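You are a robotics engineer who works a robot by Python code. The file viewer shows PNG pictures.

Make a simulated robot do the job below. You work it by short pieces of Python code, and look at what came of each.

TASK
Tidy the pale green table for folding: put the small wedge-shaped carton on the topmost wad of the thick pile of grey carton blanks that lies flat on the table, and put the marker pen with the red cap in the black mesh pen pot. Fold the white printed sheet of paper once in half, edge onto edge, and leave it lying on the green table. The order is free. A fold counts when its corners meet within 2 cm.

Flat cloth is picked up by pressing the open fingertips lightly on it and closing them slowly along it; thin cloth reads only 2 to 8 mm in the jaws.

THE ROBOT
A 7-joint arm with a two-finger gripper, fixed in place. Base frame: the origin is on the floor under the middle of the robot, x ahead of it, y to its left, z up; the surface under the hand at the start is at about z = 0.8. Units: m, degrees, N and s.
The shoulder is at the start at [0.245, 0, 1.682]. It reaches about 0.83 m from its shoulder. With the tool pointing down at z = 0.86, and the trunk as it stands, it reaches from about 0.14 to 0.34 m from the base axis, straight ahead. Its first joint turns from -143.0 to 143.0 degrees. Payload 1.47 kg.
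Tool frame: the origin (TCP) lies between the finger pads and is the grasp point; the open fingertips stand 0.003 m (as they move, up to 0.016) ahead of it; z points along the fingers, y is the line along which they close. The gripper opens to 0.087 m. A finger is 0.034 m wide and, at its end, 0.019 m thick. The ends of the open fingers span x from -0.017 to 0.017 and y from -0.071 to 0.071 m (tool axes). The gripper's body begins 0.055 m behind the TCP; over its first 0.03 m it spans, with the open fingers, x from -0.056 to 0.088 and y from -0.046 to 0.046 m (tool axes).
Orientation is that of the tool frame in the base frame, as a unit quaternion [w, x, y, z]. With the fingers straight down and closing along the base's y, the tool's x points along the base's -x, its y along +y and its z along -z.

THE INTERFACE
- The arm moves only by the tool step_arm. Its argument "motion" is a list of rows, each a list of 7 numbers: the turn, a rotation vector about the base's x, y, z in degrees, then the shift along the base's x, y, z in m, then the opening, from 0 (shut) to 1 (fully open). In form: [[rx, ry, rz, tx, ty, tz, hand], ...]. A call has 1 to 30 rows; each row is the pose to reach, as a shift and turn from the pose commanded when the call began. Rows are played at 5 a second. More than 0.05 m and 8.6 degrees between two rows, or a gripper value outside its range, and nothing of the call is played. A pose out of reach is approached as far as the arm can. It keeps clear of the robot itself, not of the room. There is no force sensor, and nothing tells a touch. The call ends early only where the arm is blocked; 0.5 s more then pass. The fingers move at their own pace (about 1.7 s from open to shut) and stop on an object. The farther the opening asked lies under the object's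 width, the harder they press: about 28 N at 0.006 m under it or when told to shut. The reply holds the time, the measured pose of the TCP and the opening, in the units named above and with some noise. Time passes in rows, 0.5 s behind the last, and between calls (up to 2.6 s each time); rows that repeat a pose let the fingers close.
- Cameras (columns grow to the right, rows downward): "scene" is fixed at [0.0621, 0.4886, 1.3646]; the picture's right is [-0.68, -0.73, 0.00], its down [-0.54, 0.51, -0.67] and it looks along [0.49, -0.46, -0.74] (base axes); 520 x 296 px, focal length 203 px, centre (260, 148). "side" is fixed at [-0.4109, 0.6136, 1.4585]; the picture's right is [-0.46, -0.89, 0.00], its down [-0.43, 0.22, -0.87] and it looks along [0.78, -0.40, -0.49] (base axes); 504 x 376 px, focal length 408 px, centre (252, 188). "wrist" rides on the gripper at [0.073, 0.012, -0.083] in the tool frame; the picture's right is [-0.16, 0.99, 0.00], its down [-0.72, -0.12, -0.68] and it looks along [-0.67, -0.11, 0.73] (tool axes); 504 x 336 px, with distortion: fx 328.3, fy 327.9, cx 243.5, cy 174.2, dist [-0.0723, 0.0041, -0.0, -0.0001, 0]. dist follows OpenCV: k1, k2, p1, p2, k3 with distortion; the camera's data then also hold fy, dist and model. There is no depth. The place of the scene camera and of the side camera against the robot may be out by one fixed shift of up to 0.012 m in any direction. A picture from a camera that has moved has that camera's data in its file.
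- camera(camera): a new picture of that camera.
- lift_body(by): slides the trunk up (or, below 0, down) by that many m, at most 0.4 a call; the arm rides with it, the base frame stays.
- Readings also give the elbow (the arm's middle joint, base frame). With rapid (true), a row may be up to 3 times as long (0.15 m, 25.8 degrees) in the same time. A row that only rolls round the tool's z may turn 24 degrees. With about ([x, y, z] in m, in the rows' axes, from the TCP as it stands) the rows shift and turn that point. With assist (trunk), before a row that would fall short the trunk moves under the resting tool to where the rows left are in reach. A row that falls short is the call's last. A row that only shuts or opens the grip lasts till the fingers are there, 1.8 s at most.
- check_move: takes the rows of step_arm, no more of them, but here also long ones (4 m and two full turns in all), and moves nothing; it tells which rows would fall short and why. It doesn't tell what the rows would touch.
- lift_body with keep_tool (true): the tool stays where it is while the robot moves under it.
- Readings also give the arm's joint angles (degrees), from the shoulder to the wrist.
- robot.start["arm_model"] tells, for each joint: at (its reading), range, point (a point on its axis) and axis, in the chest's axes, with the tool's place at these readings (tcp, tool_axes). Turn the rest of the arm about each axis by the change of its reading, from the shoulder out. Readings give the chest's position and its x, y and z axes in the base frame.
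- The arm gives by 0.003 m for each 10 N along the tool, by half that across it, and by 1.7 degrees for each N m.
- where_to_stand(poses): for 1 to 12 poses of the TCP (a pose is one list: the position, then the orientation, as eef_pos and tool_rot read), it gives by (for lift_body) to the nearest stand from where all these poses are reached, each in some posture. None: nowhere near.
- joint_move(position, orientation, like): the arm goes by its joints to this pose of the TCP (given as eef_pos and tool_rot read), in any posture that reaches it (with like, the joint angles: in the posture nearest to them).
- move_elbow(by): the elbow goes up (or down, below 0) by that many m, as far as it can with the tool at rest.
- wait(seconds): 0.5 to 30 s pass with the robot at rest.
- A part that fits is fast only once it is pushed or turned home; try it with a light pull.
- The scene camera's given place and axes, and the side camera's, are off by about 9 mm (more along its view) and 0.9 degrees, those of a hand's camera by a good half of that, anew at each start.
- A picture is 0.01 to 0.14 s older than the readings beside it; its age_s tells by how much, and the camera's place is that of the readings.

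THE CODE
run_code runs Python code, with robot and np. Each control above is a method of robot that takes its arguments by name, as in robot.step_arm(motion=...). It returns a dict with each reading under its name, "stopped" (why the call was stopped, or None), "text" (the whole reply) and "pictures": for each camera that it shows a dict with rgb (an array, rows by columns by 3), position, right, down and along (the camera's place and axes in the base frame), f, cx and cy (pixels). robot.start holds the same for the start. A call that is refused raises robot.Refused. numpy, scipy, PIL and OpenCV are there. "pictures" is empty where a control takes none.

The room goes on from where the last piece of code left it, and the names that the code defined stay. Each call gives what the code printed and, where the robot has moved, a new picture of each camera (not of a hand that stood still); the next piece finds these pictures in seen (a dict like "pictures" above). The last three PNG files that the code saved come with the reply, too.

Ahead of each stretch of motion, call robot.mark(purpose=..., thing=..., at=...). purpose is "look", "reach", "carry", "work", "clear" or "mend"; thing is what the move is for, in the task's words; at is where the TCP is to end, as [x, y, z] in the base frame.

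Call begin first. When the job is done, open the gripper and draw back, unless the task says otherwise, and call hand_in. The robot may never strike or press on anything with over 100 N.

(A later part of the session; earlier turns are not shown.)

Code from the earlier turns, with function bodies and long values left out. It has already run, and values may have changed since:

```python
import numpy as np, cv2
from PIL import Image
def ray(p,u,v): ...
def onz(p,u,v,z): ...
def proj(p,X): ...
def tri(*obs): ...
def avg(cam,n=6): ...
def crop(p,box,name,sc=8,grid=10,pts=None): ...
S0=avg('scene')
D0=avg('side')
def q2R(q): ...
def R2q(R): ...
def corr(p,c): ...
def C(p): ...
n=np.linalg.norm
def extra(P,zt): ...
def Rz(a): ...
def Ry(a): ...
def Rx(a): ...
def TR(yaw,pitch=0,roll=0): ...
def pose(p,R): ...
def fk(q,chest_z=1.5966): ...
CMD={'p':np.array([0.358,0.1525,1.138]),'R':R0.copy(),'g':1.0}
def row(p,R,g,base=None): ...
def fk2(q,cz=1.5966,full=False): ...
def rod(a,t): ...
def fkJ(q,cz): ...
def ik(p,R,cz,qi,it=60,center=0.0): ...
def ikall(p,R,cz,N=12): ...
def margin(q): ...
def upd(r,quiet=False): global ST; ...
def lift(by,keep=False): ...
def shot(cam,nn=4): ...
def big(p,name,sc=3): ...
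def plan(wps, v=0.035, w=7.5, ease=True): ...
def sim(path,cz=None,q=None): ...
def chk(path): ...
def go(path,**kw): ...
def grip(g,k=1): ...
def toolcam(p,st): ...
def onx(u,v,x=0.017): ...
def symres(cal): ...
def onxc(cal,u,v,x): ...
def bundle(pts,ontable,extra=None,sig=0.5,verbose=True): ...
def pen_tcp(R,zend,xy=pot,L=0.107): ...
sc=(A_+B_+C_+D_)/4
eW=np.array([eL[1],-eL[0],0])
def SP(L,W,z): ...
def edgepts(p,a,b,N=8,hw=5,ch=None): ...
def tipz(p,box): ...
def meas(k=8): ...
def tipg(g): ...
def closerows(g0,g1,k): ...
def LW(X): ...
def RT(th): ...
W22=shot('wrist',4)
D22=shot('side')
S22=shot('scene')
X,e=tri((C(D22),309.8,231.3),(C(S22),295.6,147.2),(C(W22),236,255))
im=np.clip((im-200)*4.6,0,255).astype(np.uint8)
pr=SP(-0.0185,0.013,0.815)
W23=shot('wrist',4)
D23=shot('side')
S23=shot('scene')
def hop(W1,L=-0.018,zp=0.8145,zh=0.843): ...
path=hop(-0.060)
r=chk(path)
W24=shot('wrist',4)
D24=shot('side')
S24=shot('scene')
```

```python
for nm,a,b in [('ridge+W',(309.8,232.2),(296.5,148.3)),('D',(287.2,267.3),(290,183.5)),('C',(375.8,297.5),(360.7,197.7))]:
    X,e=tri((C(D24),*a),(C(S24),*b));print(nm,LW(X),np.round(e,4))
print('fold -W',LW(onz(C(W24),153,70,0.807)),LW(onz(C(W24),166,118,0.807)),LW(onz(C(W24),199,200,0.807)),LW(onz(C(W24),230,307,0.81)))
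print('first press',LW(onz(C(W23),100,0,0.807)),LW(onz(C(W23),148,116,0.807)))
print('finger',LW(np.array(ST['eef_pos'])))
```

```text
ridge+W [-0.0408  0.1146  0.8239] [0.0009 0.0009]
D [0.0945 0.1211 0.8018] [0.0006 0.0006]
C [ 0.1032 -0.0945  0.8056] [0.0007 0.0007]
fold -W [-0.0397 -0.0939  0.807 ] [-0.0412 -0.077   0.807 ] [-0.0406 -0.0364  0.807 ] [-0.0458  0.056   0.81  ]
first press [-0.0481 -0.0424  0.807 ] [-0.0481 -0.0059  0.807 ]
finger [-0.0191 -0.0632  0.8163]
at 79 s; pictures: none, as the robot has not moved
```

```python
def hop2(L1,W1,zp=0.8145,zh=0.845):
    L0,W0=LW(CMD['p'])[:2];d=W1-W0;k=max(2,int(np.ceil(abs(d)/0.035)))
    rows=[(SP(L0,W0,0.824),RT(3),0.42),(SP(L0,W0+0.04*d,zh-0.007),RT(3),0.42)]
    rows+=[(SP(L0+(L1-L0)*i/k,W0+d*(0.04+0.92*i/k),zh),RT(3),0.42) for i in range(1,k+1)]
    rows+=[(SP(L1,W1,z),RT(3),0.42) for z in (0.838,0.830,0.823,0.818,zp,zp)]
    return rows
path=hop2(-0.009,0.088)
robot.mark(purpose='work',thing='white printed sheet of paper',at=path[-1][0].tolist())
r=chk(path)
if 'every row' in r['text']: go(path)
W25=shot('wrist',4);big(W25,'a.png',3)
D25=shot('side');S25=shot('scene');crop(D25,(275,175,415,325),'b.png',7);crop(S25,(280,110,390,225),'c.png',9)
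```

```text
check: every row is in reach
t 81.6 pos [0.2866, 0.0849, 0.8172] cmd [0.2867 0.087  0.8145] dR [-0.4 -0.2 -0. ] grip 0.0383 q [-110.8, -10.9, 12.3, 22.2, 25.9, -17.9, 74.3] chest 1.4602 stopped None
at 82 s; pictures: scene, wrist, side, a.png, b.png, c.png
```

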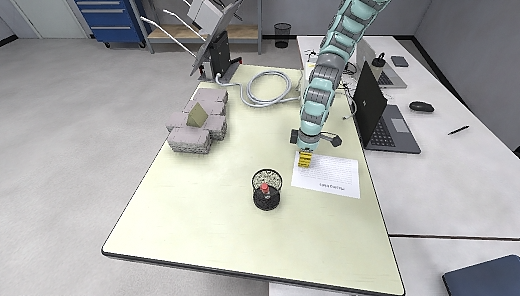

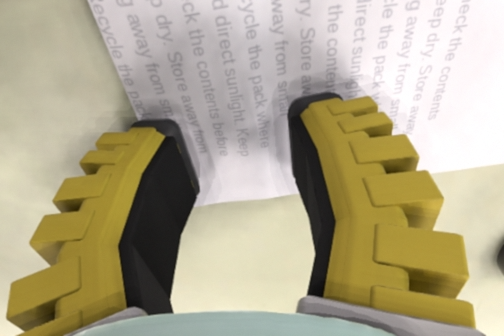

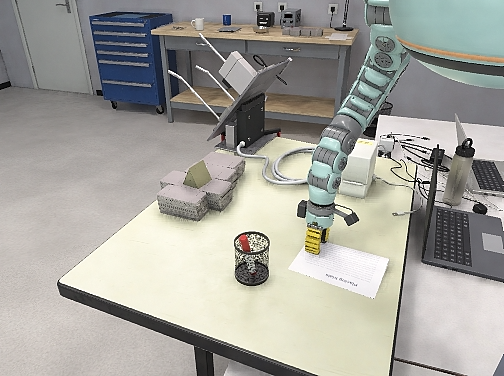

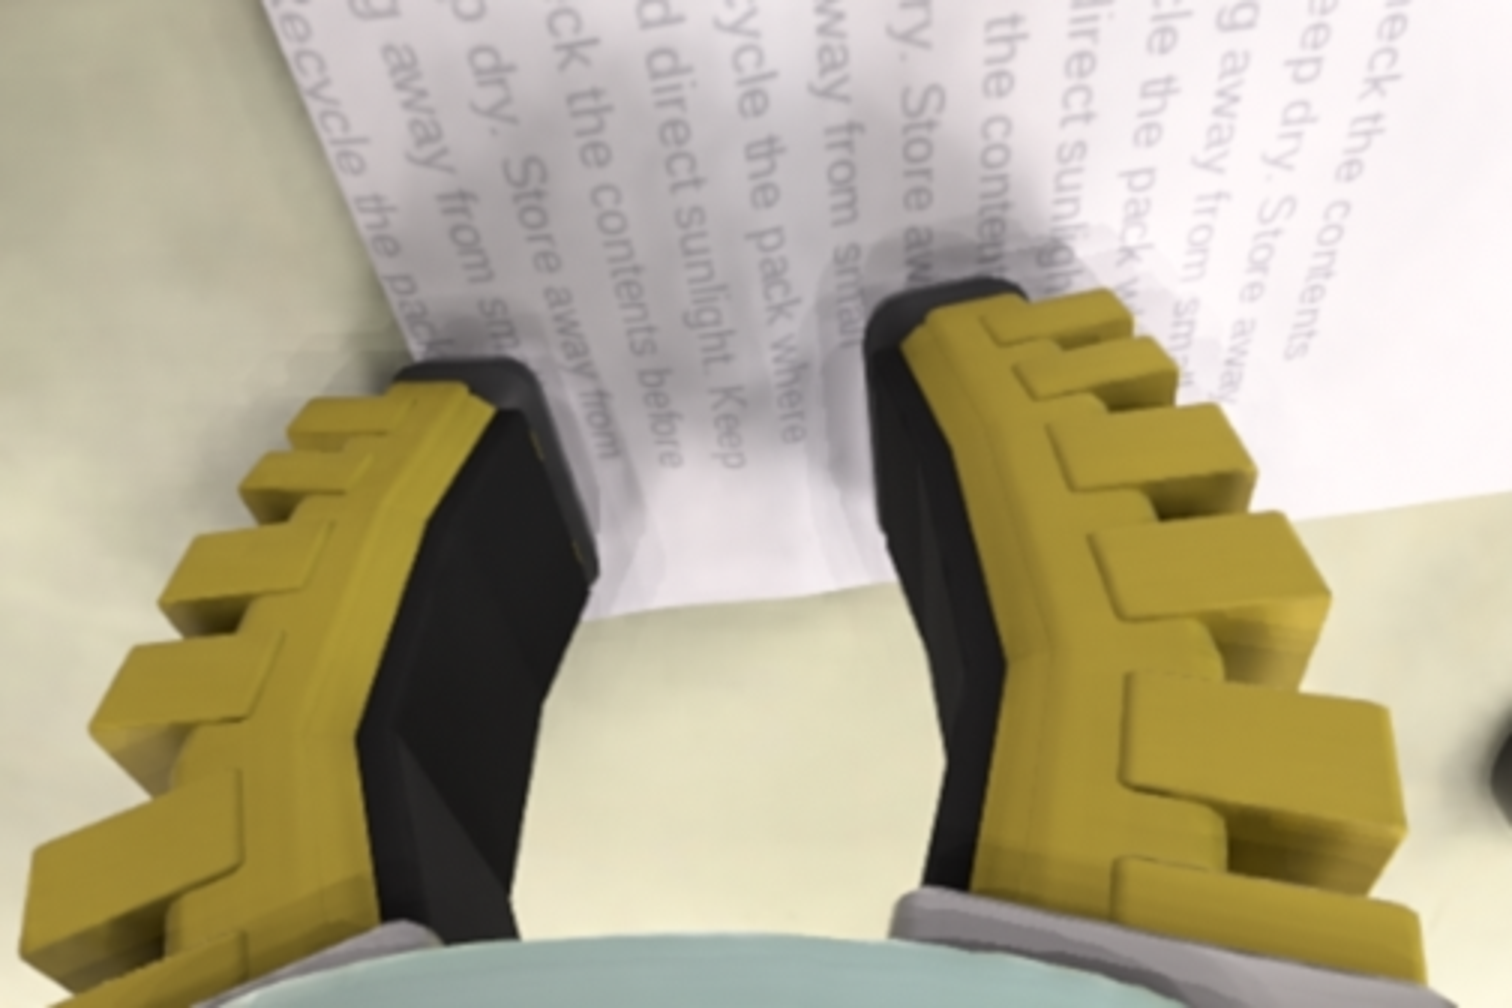

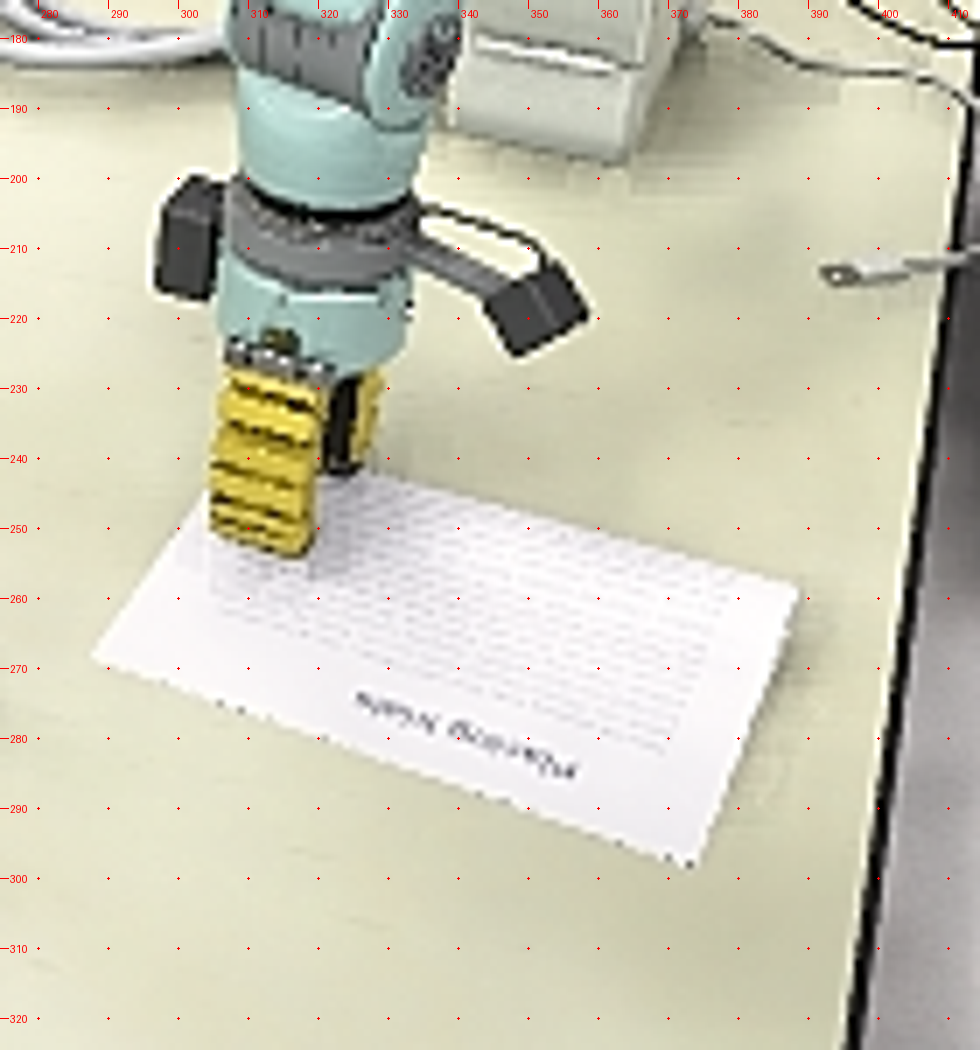

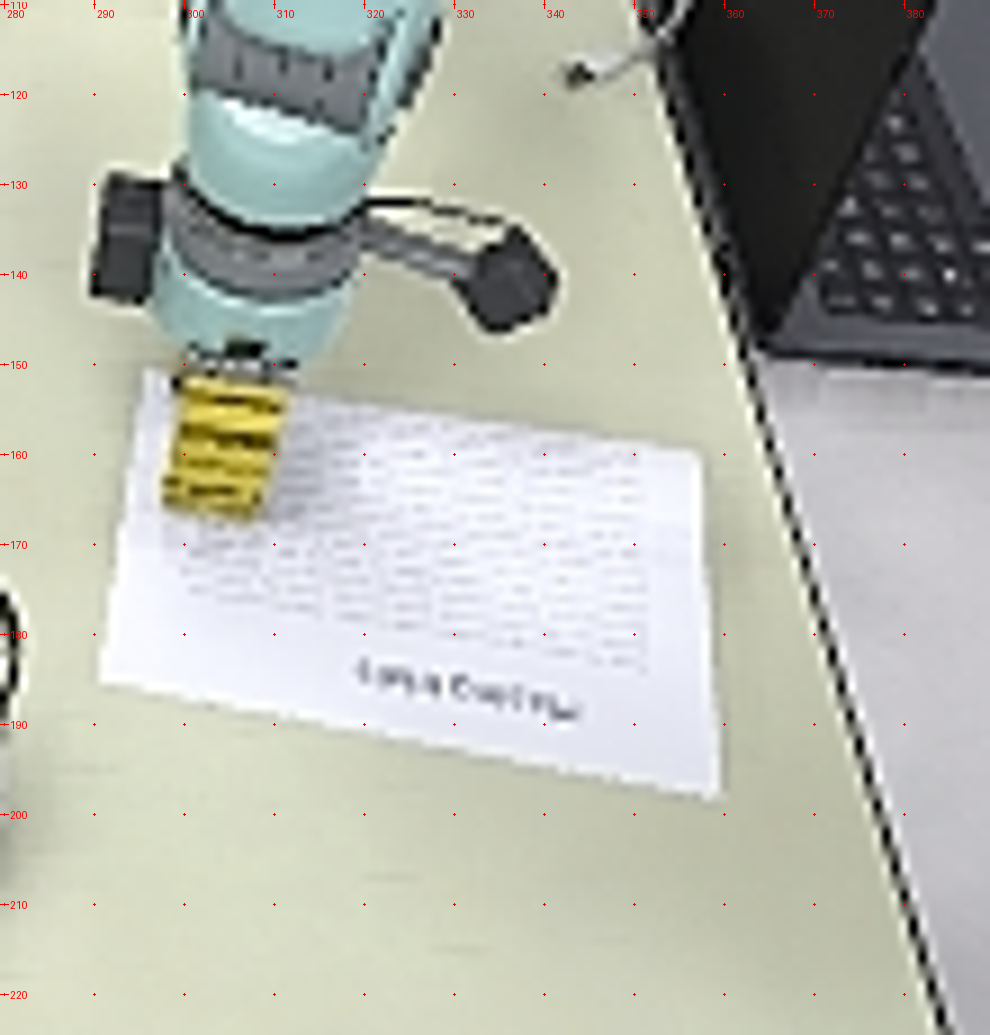

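```python
end=SP(-0.009,0.10,0.935)
path=[(SP(-0.009,0.088,0.823),RT(3),0.42),(SP(-0.009,0.088,0.84),RT(3),0.42),(SP(-0.009,0.09,0.862),RT(2.5),0.6),(SP(-0.009,0.093,0.885),RT(2),0.8),(SP(-0.009,0.096,0.907),RT(1),1.0),(SP(-0.009,0.099,0.925),RT(0.3),1.0),(end,RT(0),1.0)]
robot.mark(purpose='clear',thing='white printed sheet of paper',at=end.tolist())
r=chk(path)
if 'every row' in r['text']: go(path)
W26=shot('wrist',6);big(W26,'a.png',3)
D26=shot('side',8);S26=shot('scene',8);crop(D26,(275,215,405,315),'b.png',10);crop(S26,(280,135,375,210),'c.png',12)
```

```text
check: every row is in reach
t 83.5 pos [0.2944, 0.0929, 0.9365] cmd [0.2965 0.094  0.935 ] dR [ 0.3 -0.  -0. ] grip 0.0869 q [-65.1, -11.9, 36.3, 34.5, 52.4, -25.9, 76.1] chest 1.457 stopped None
at 83 s; pictures: scene, wrist, side, a.png, b.png, c.png
```

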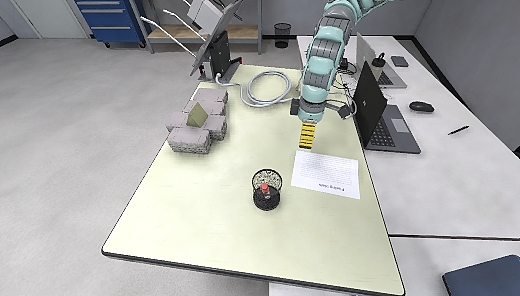

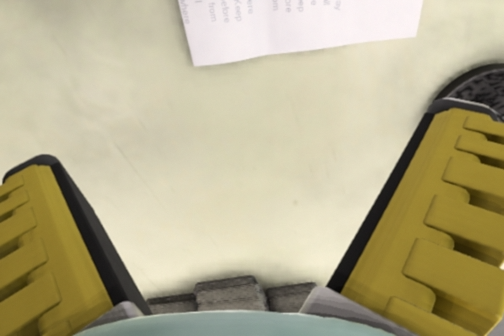

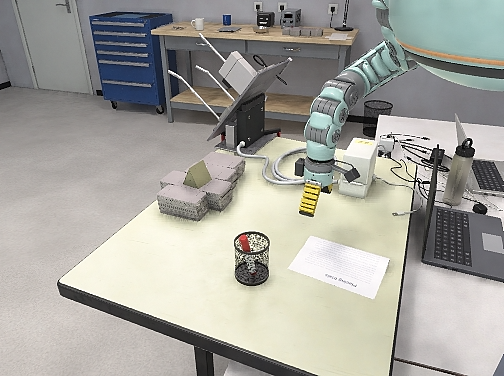

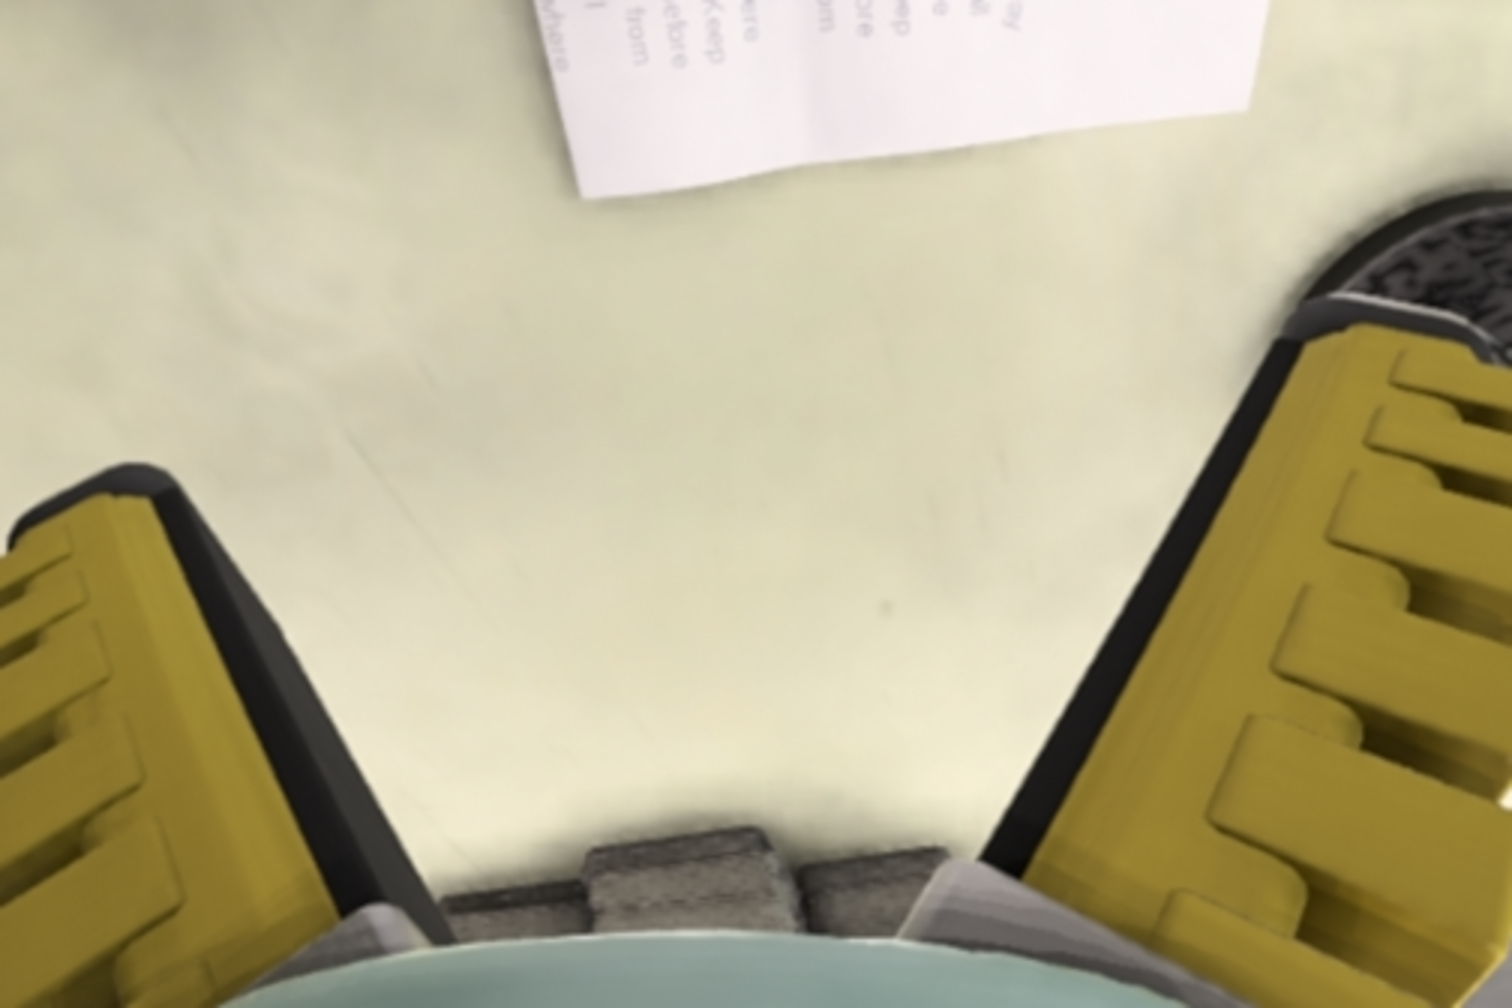

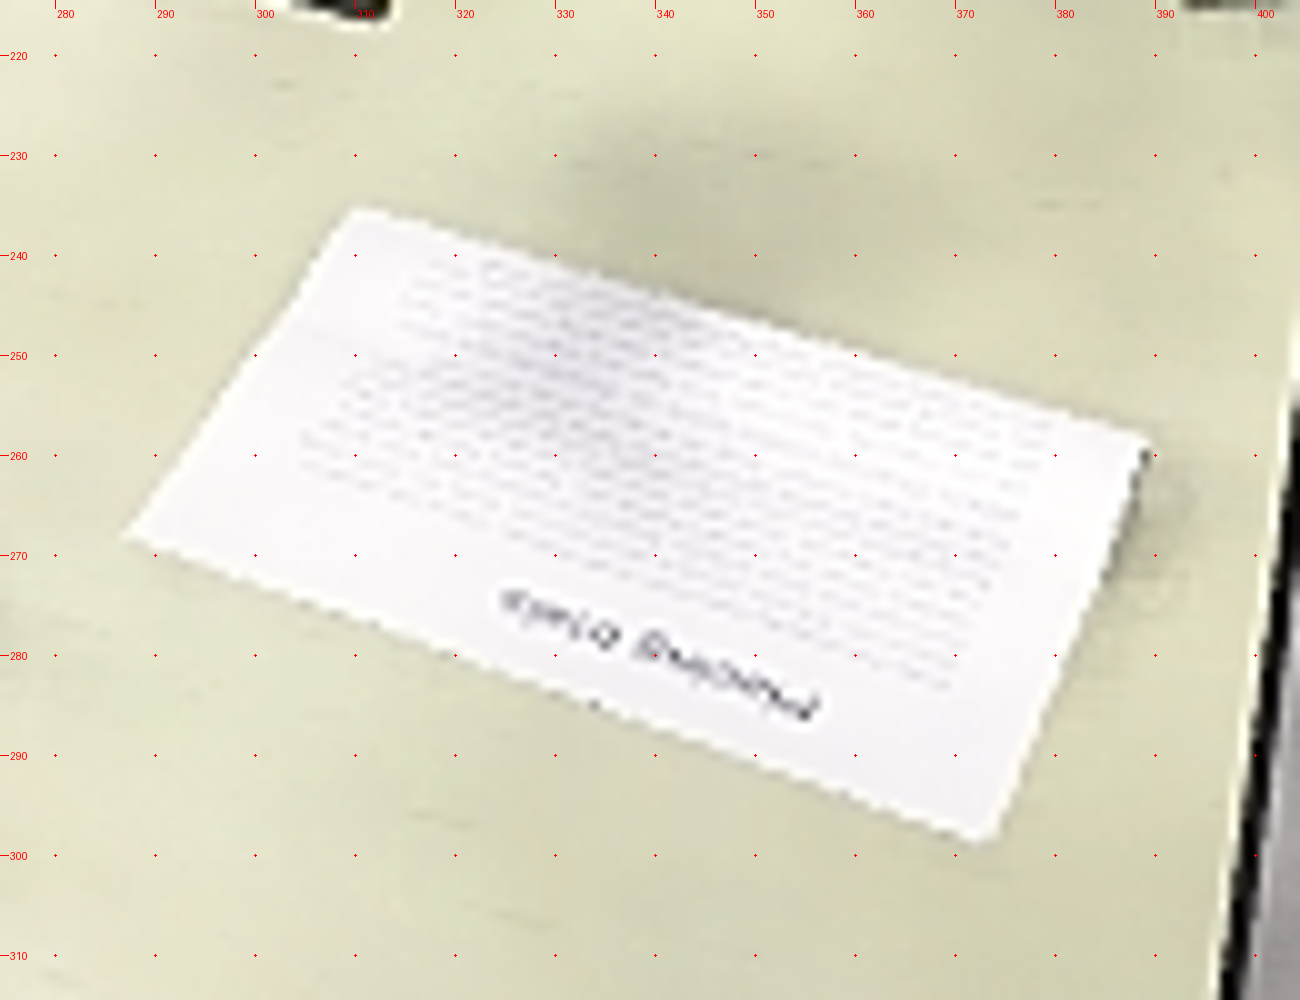

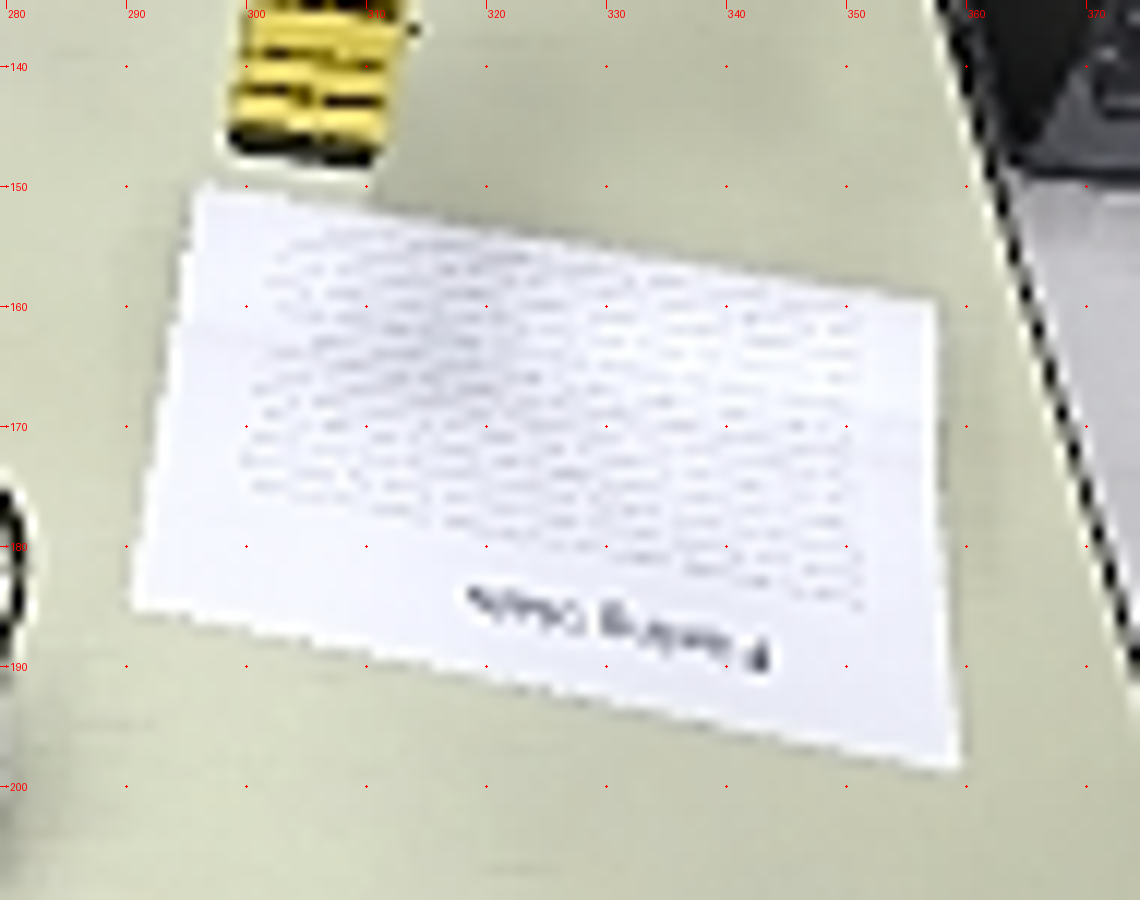

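```python
Q={}
for nm,o in [('fold+W',[(D26,309.7,234.7),(S26,295.8,149.6),(W26,194,66)]),('fold-W',[(D26,389.8,257.8),(S26,357.6,159.5)]),('D',[(D26,286.5,268),(S26,290.3,185),(W26,415.7,36.3)]),('C',[(D26,373.6,299.3),(S26,359.7,198.9)])]:
    X,e=tri(*[(C(p),a,b) for p,a,b in o]);Q[nm]=X;print(nm,LW(X),np.round(e,4))
print('sides',n(Q['fold+W']-Q['D']),n(Q['fold-W']-Q['C']),'widths',n(Q['C']-Q['D']),n(Q['fold+W']-Q['fold-W']))
Image.fromarray(np.hstack([D0['rgb'],D26['rgb']])).resize((2016,752),Image.BICUBIC).save('a.png')
Image.fromarray(np.vstack([S0['rgb'],S26['rgb']])).resize((1300,1480),Image.BICUBIC).save('b.png')
crop(D26,(150,140,290,295),'c.png',7,grid=0)
```

```text
fold+W [-0.0434  0.1157  0.8137] [0.0005 0.0007 0.0002]
fold-W [-0.0366 -0.0957  0.8179] [0. 0.]
D [0.1024 0.1202 0.8063] [0.0006 0.0009 0.001 ]
C [ 0.1071 -0.0916  0.8029] [0.0001 0.0001]
sides 0.14608730405014117 0.14450491557766473 widths 0.2118276683485485 0.21151023456172463
at 83 s; pictures: b.png, c.png
```

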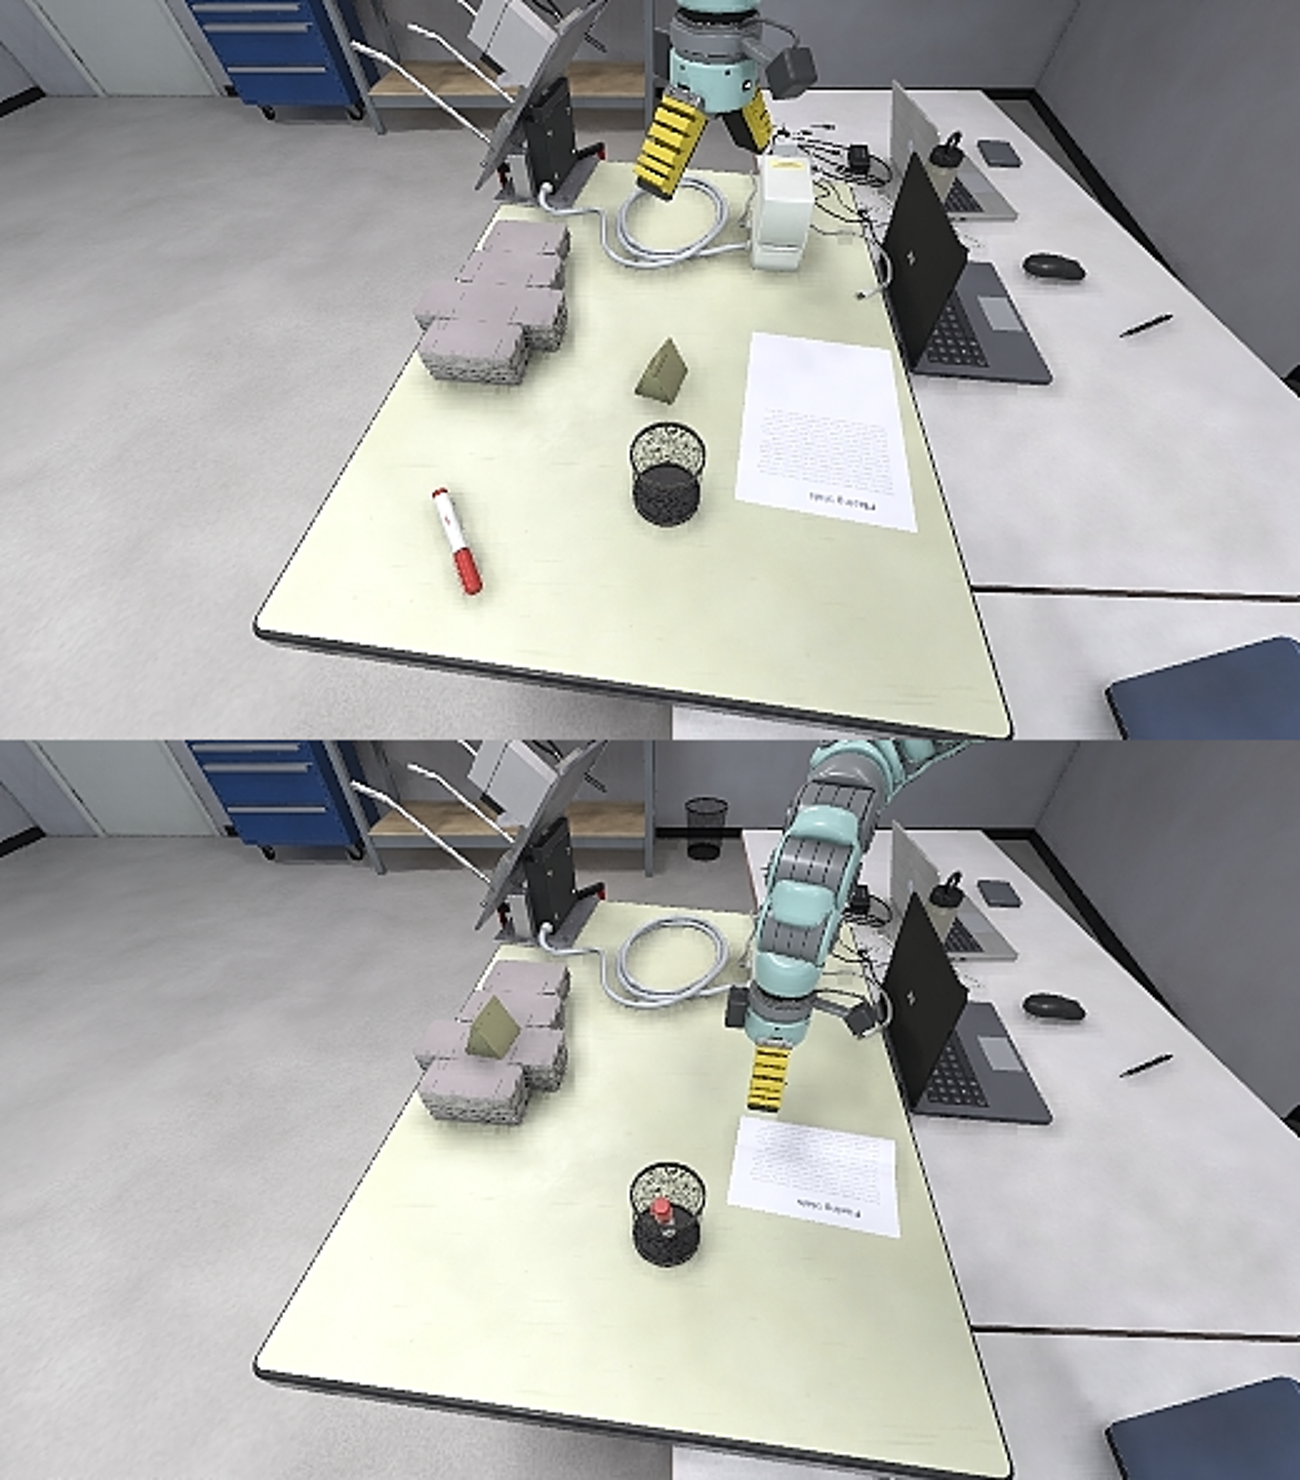

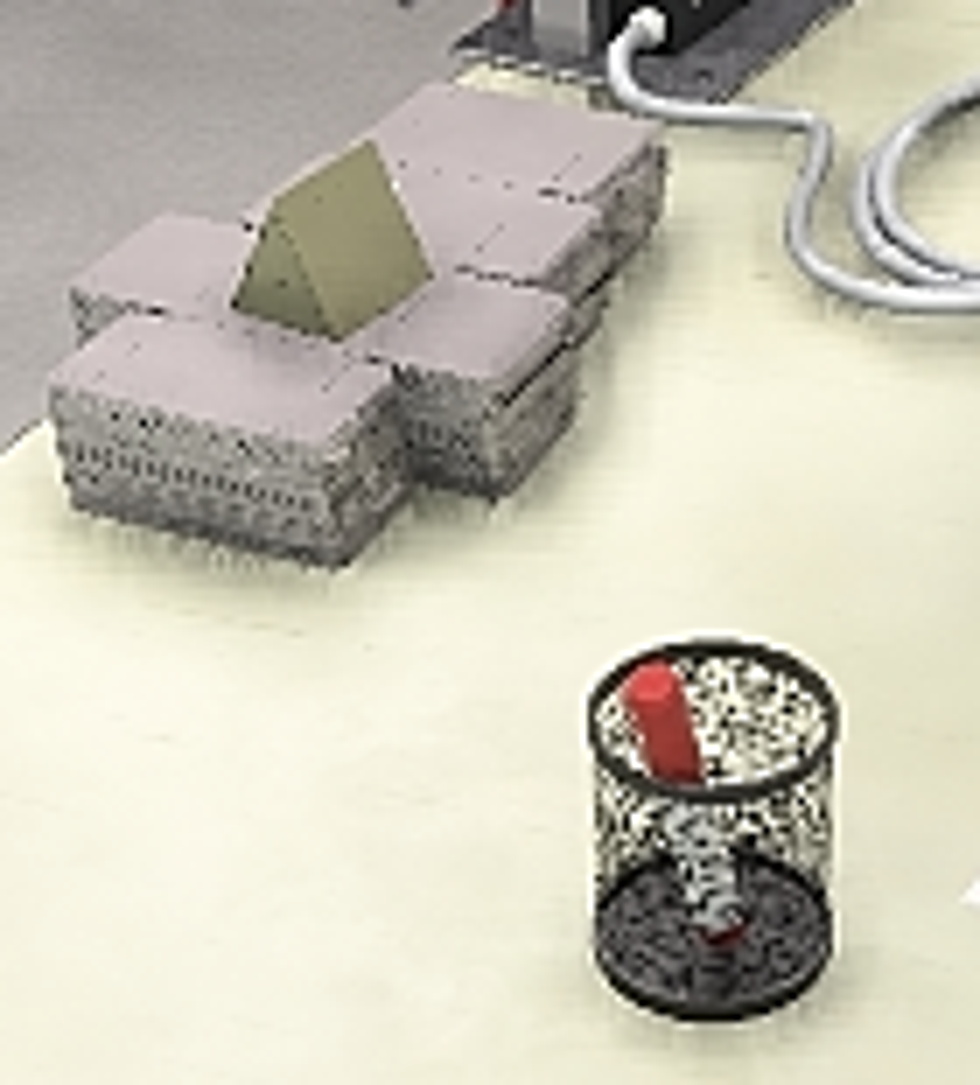

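Request:
hand_in()

```text
Handed in.
```

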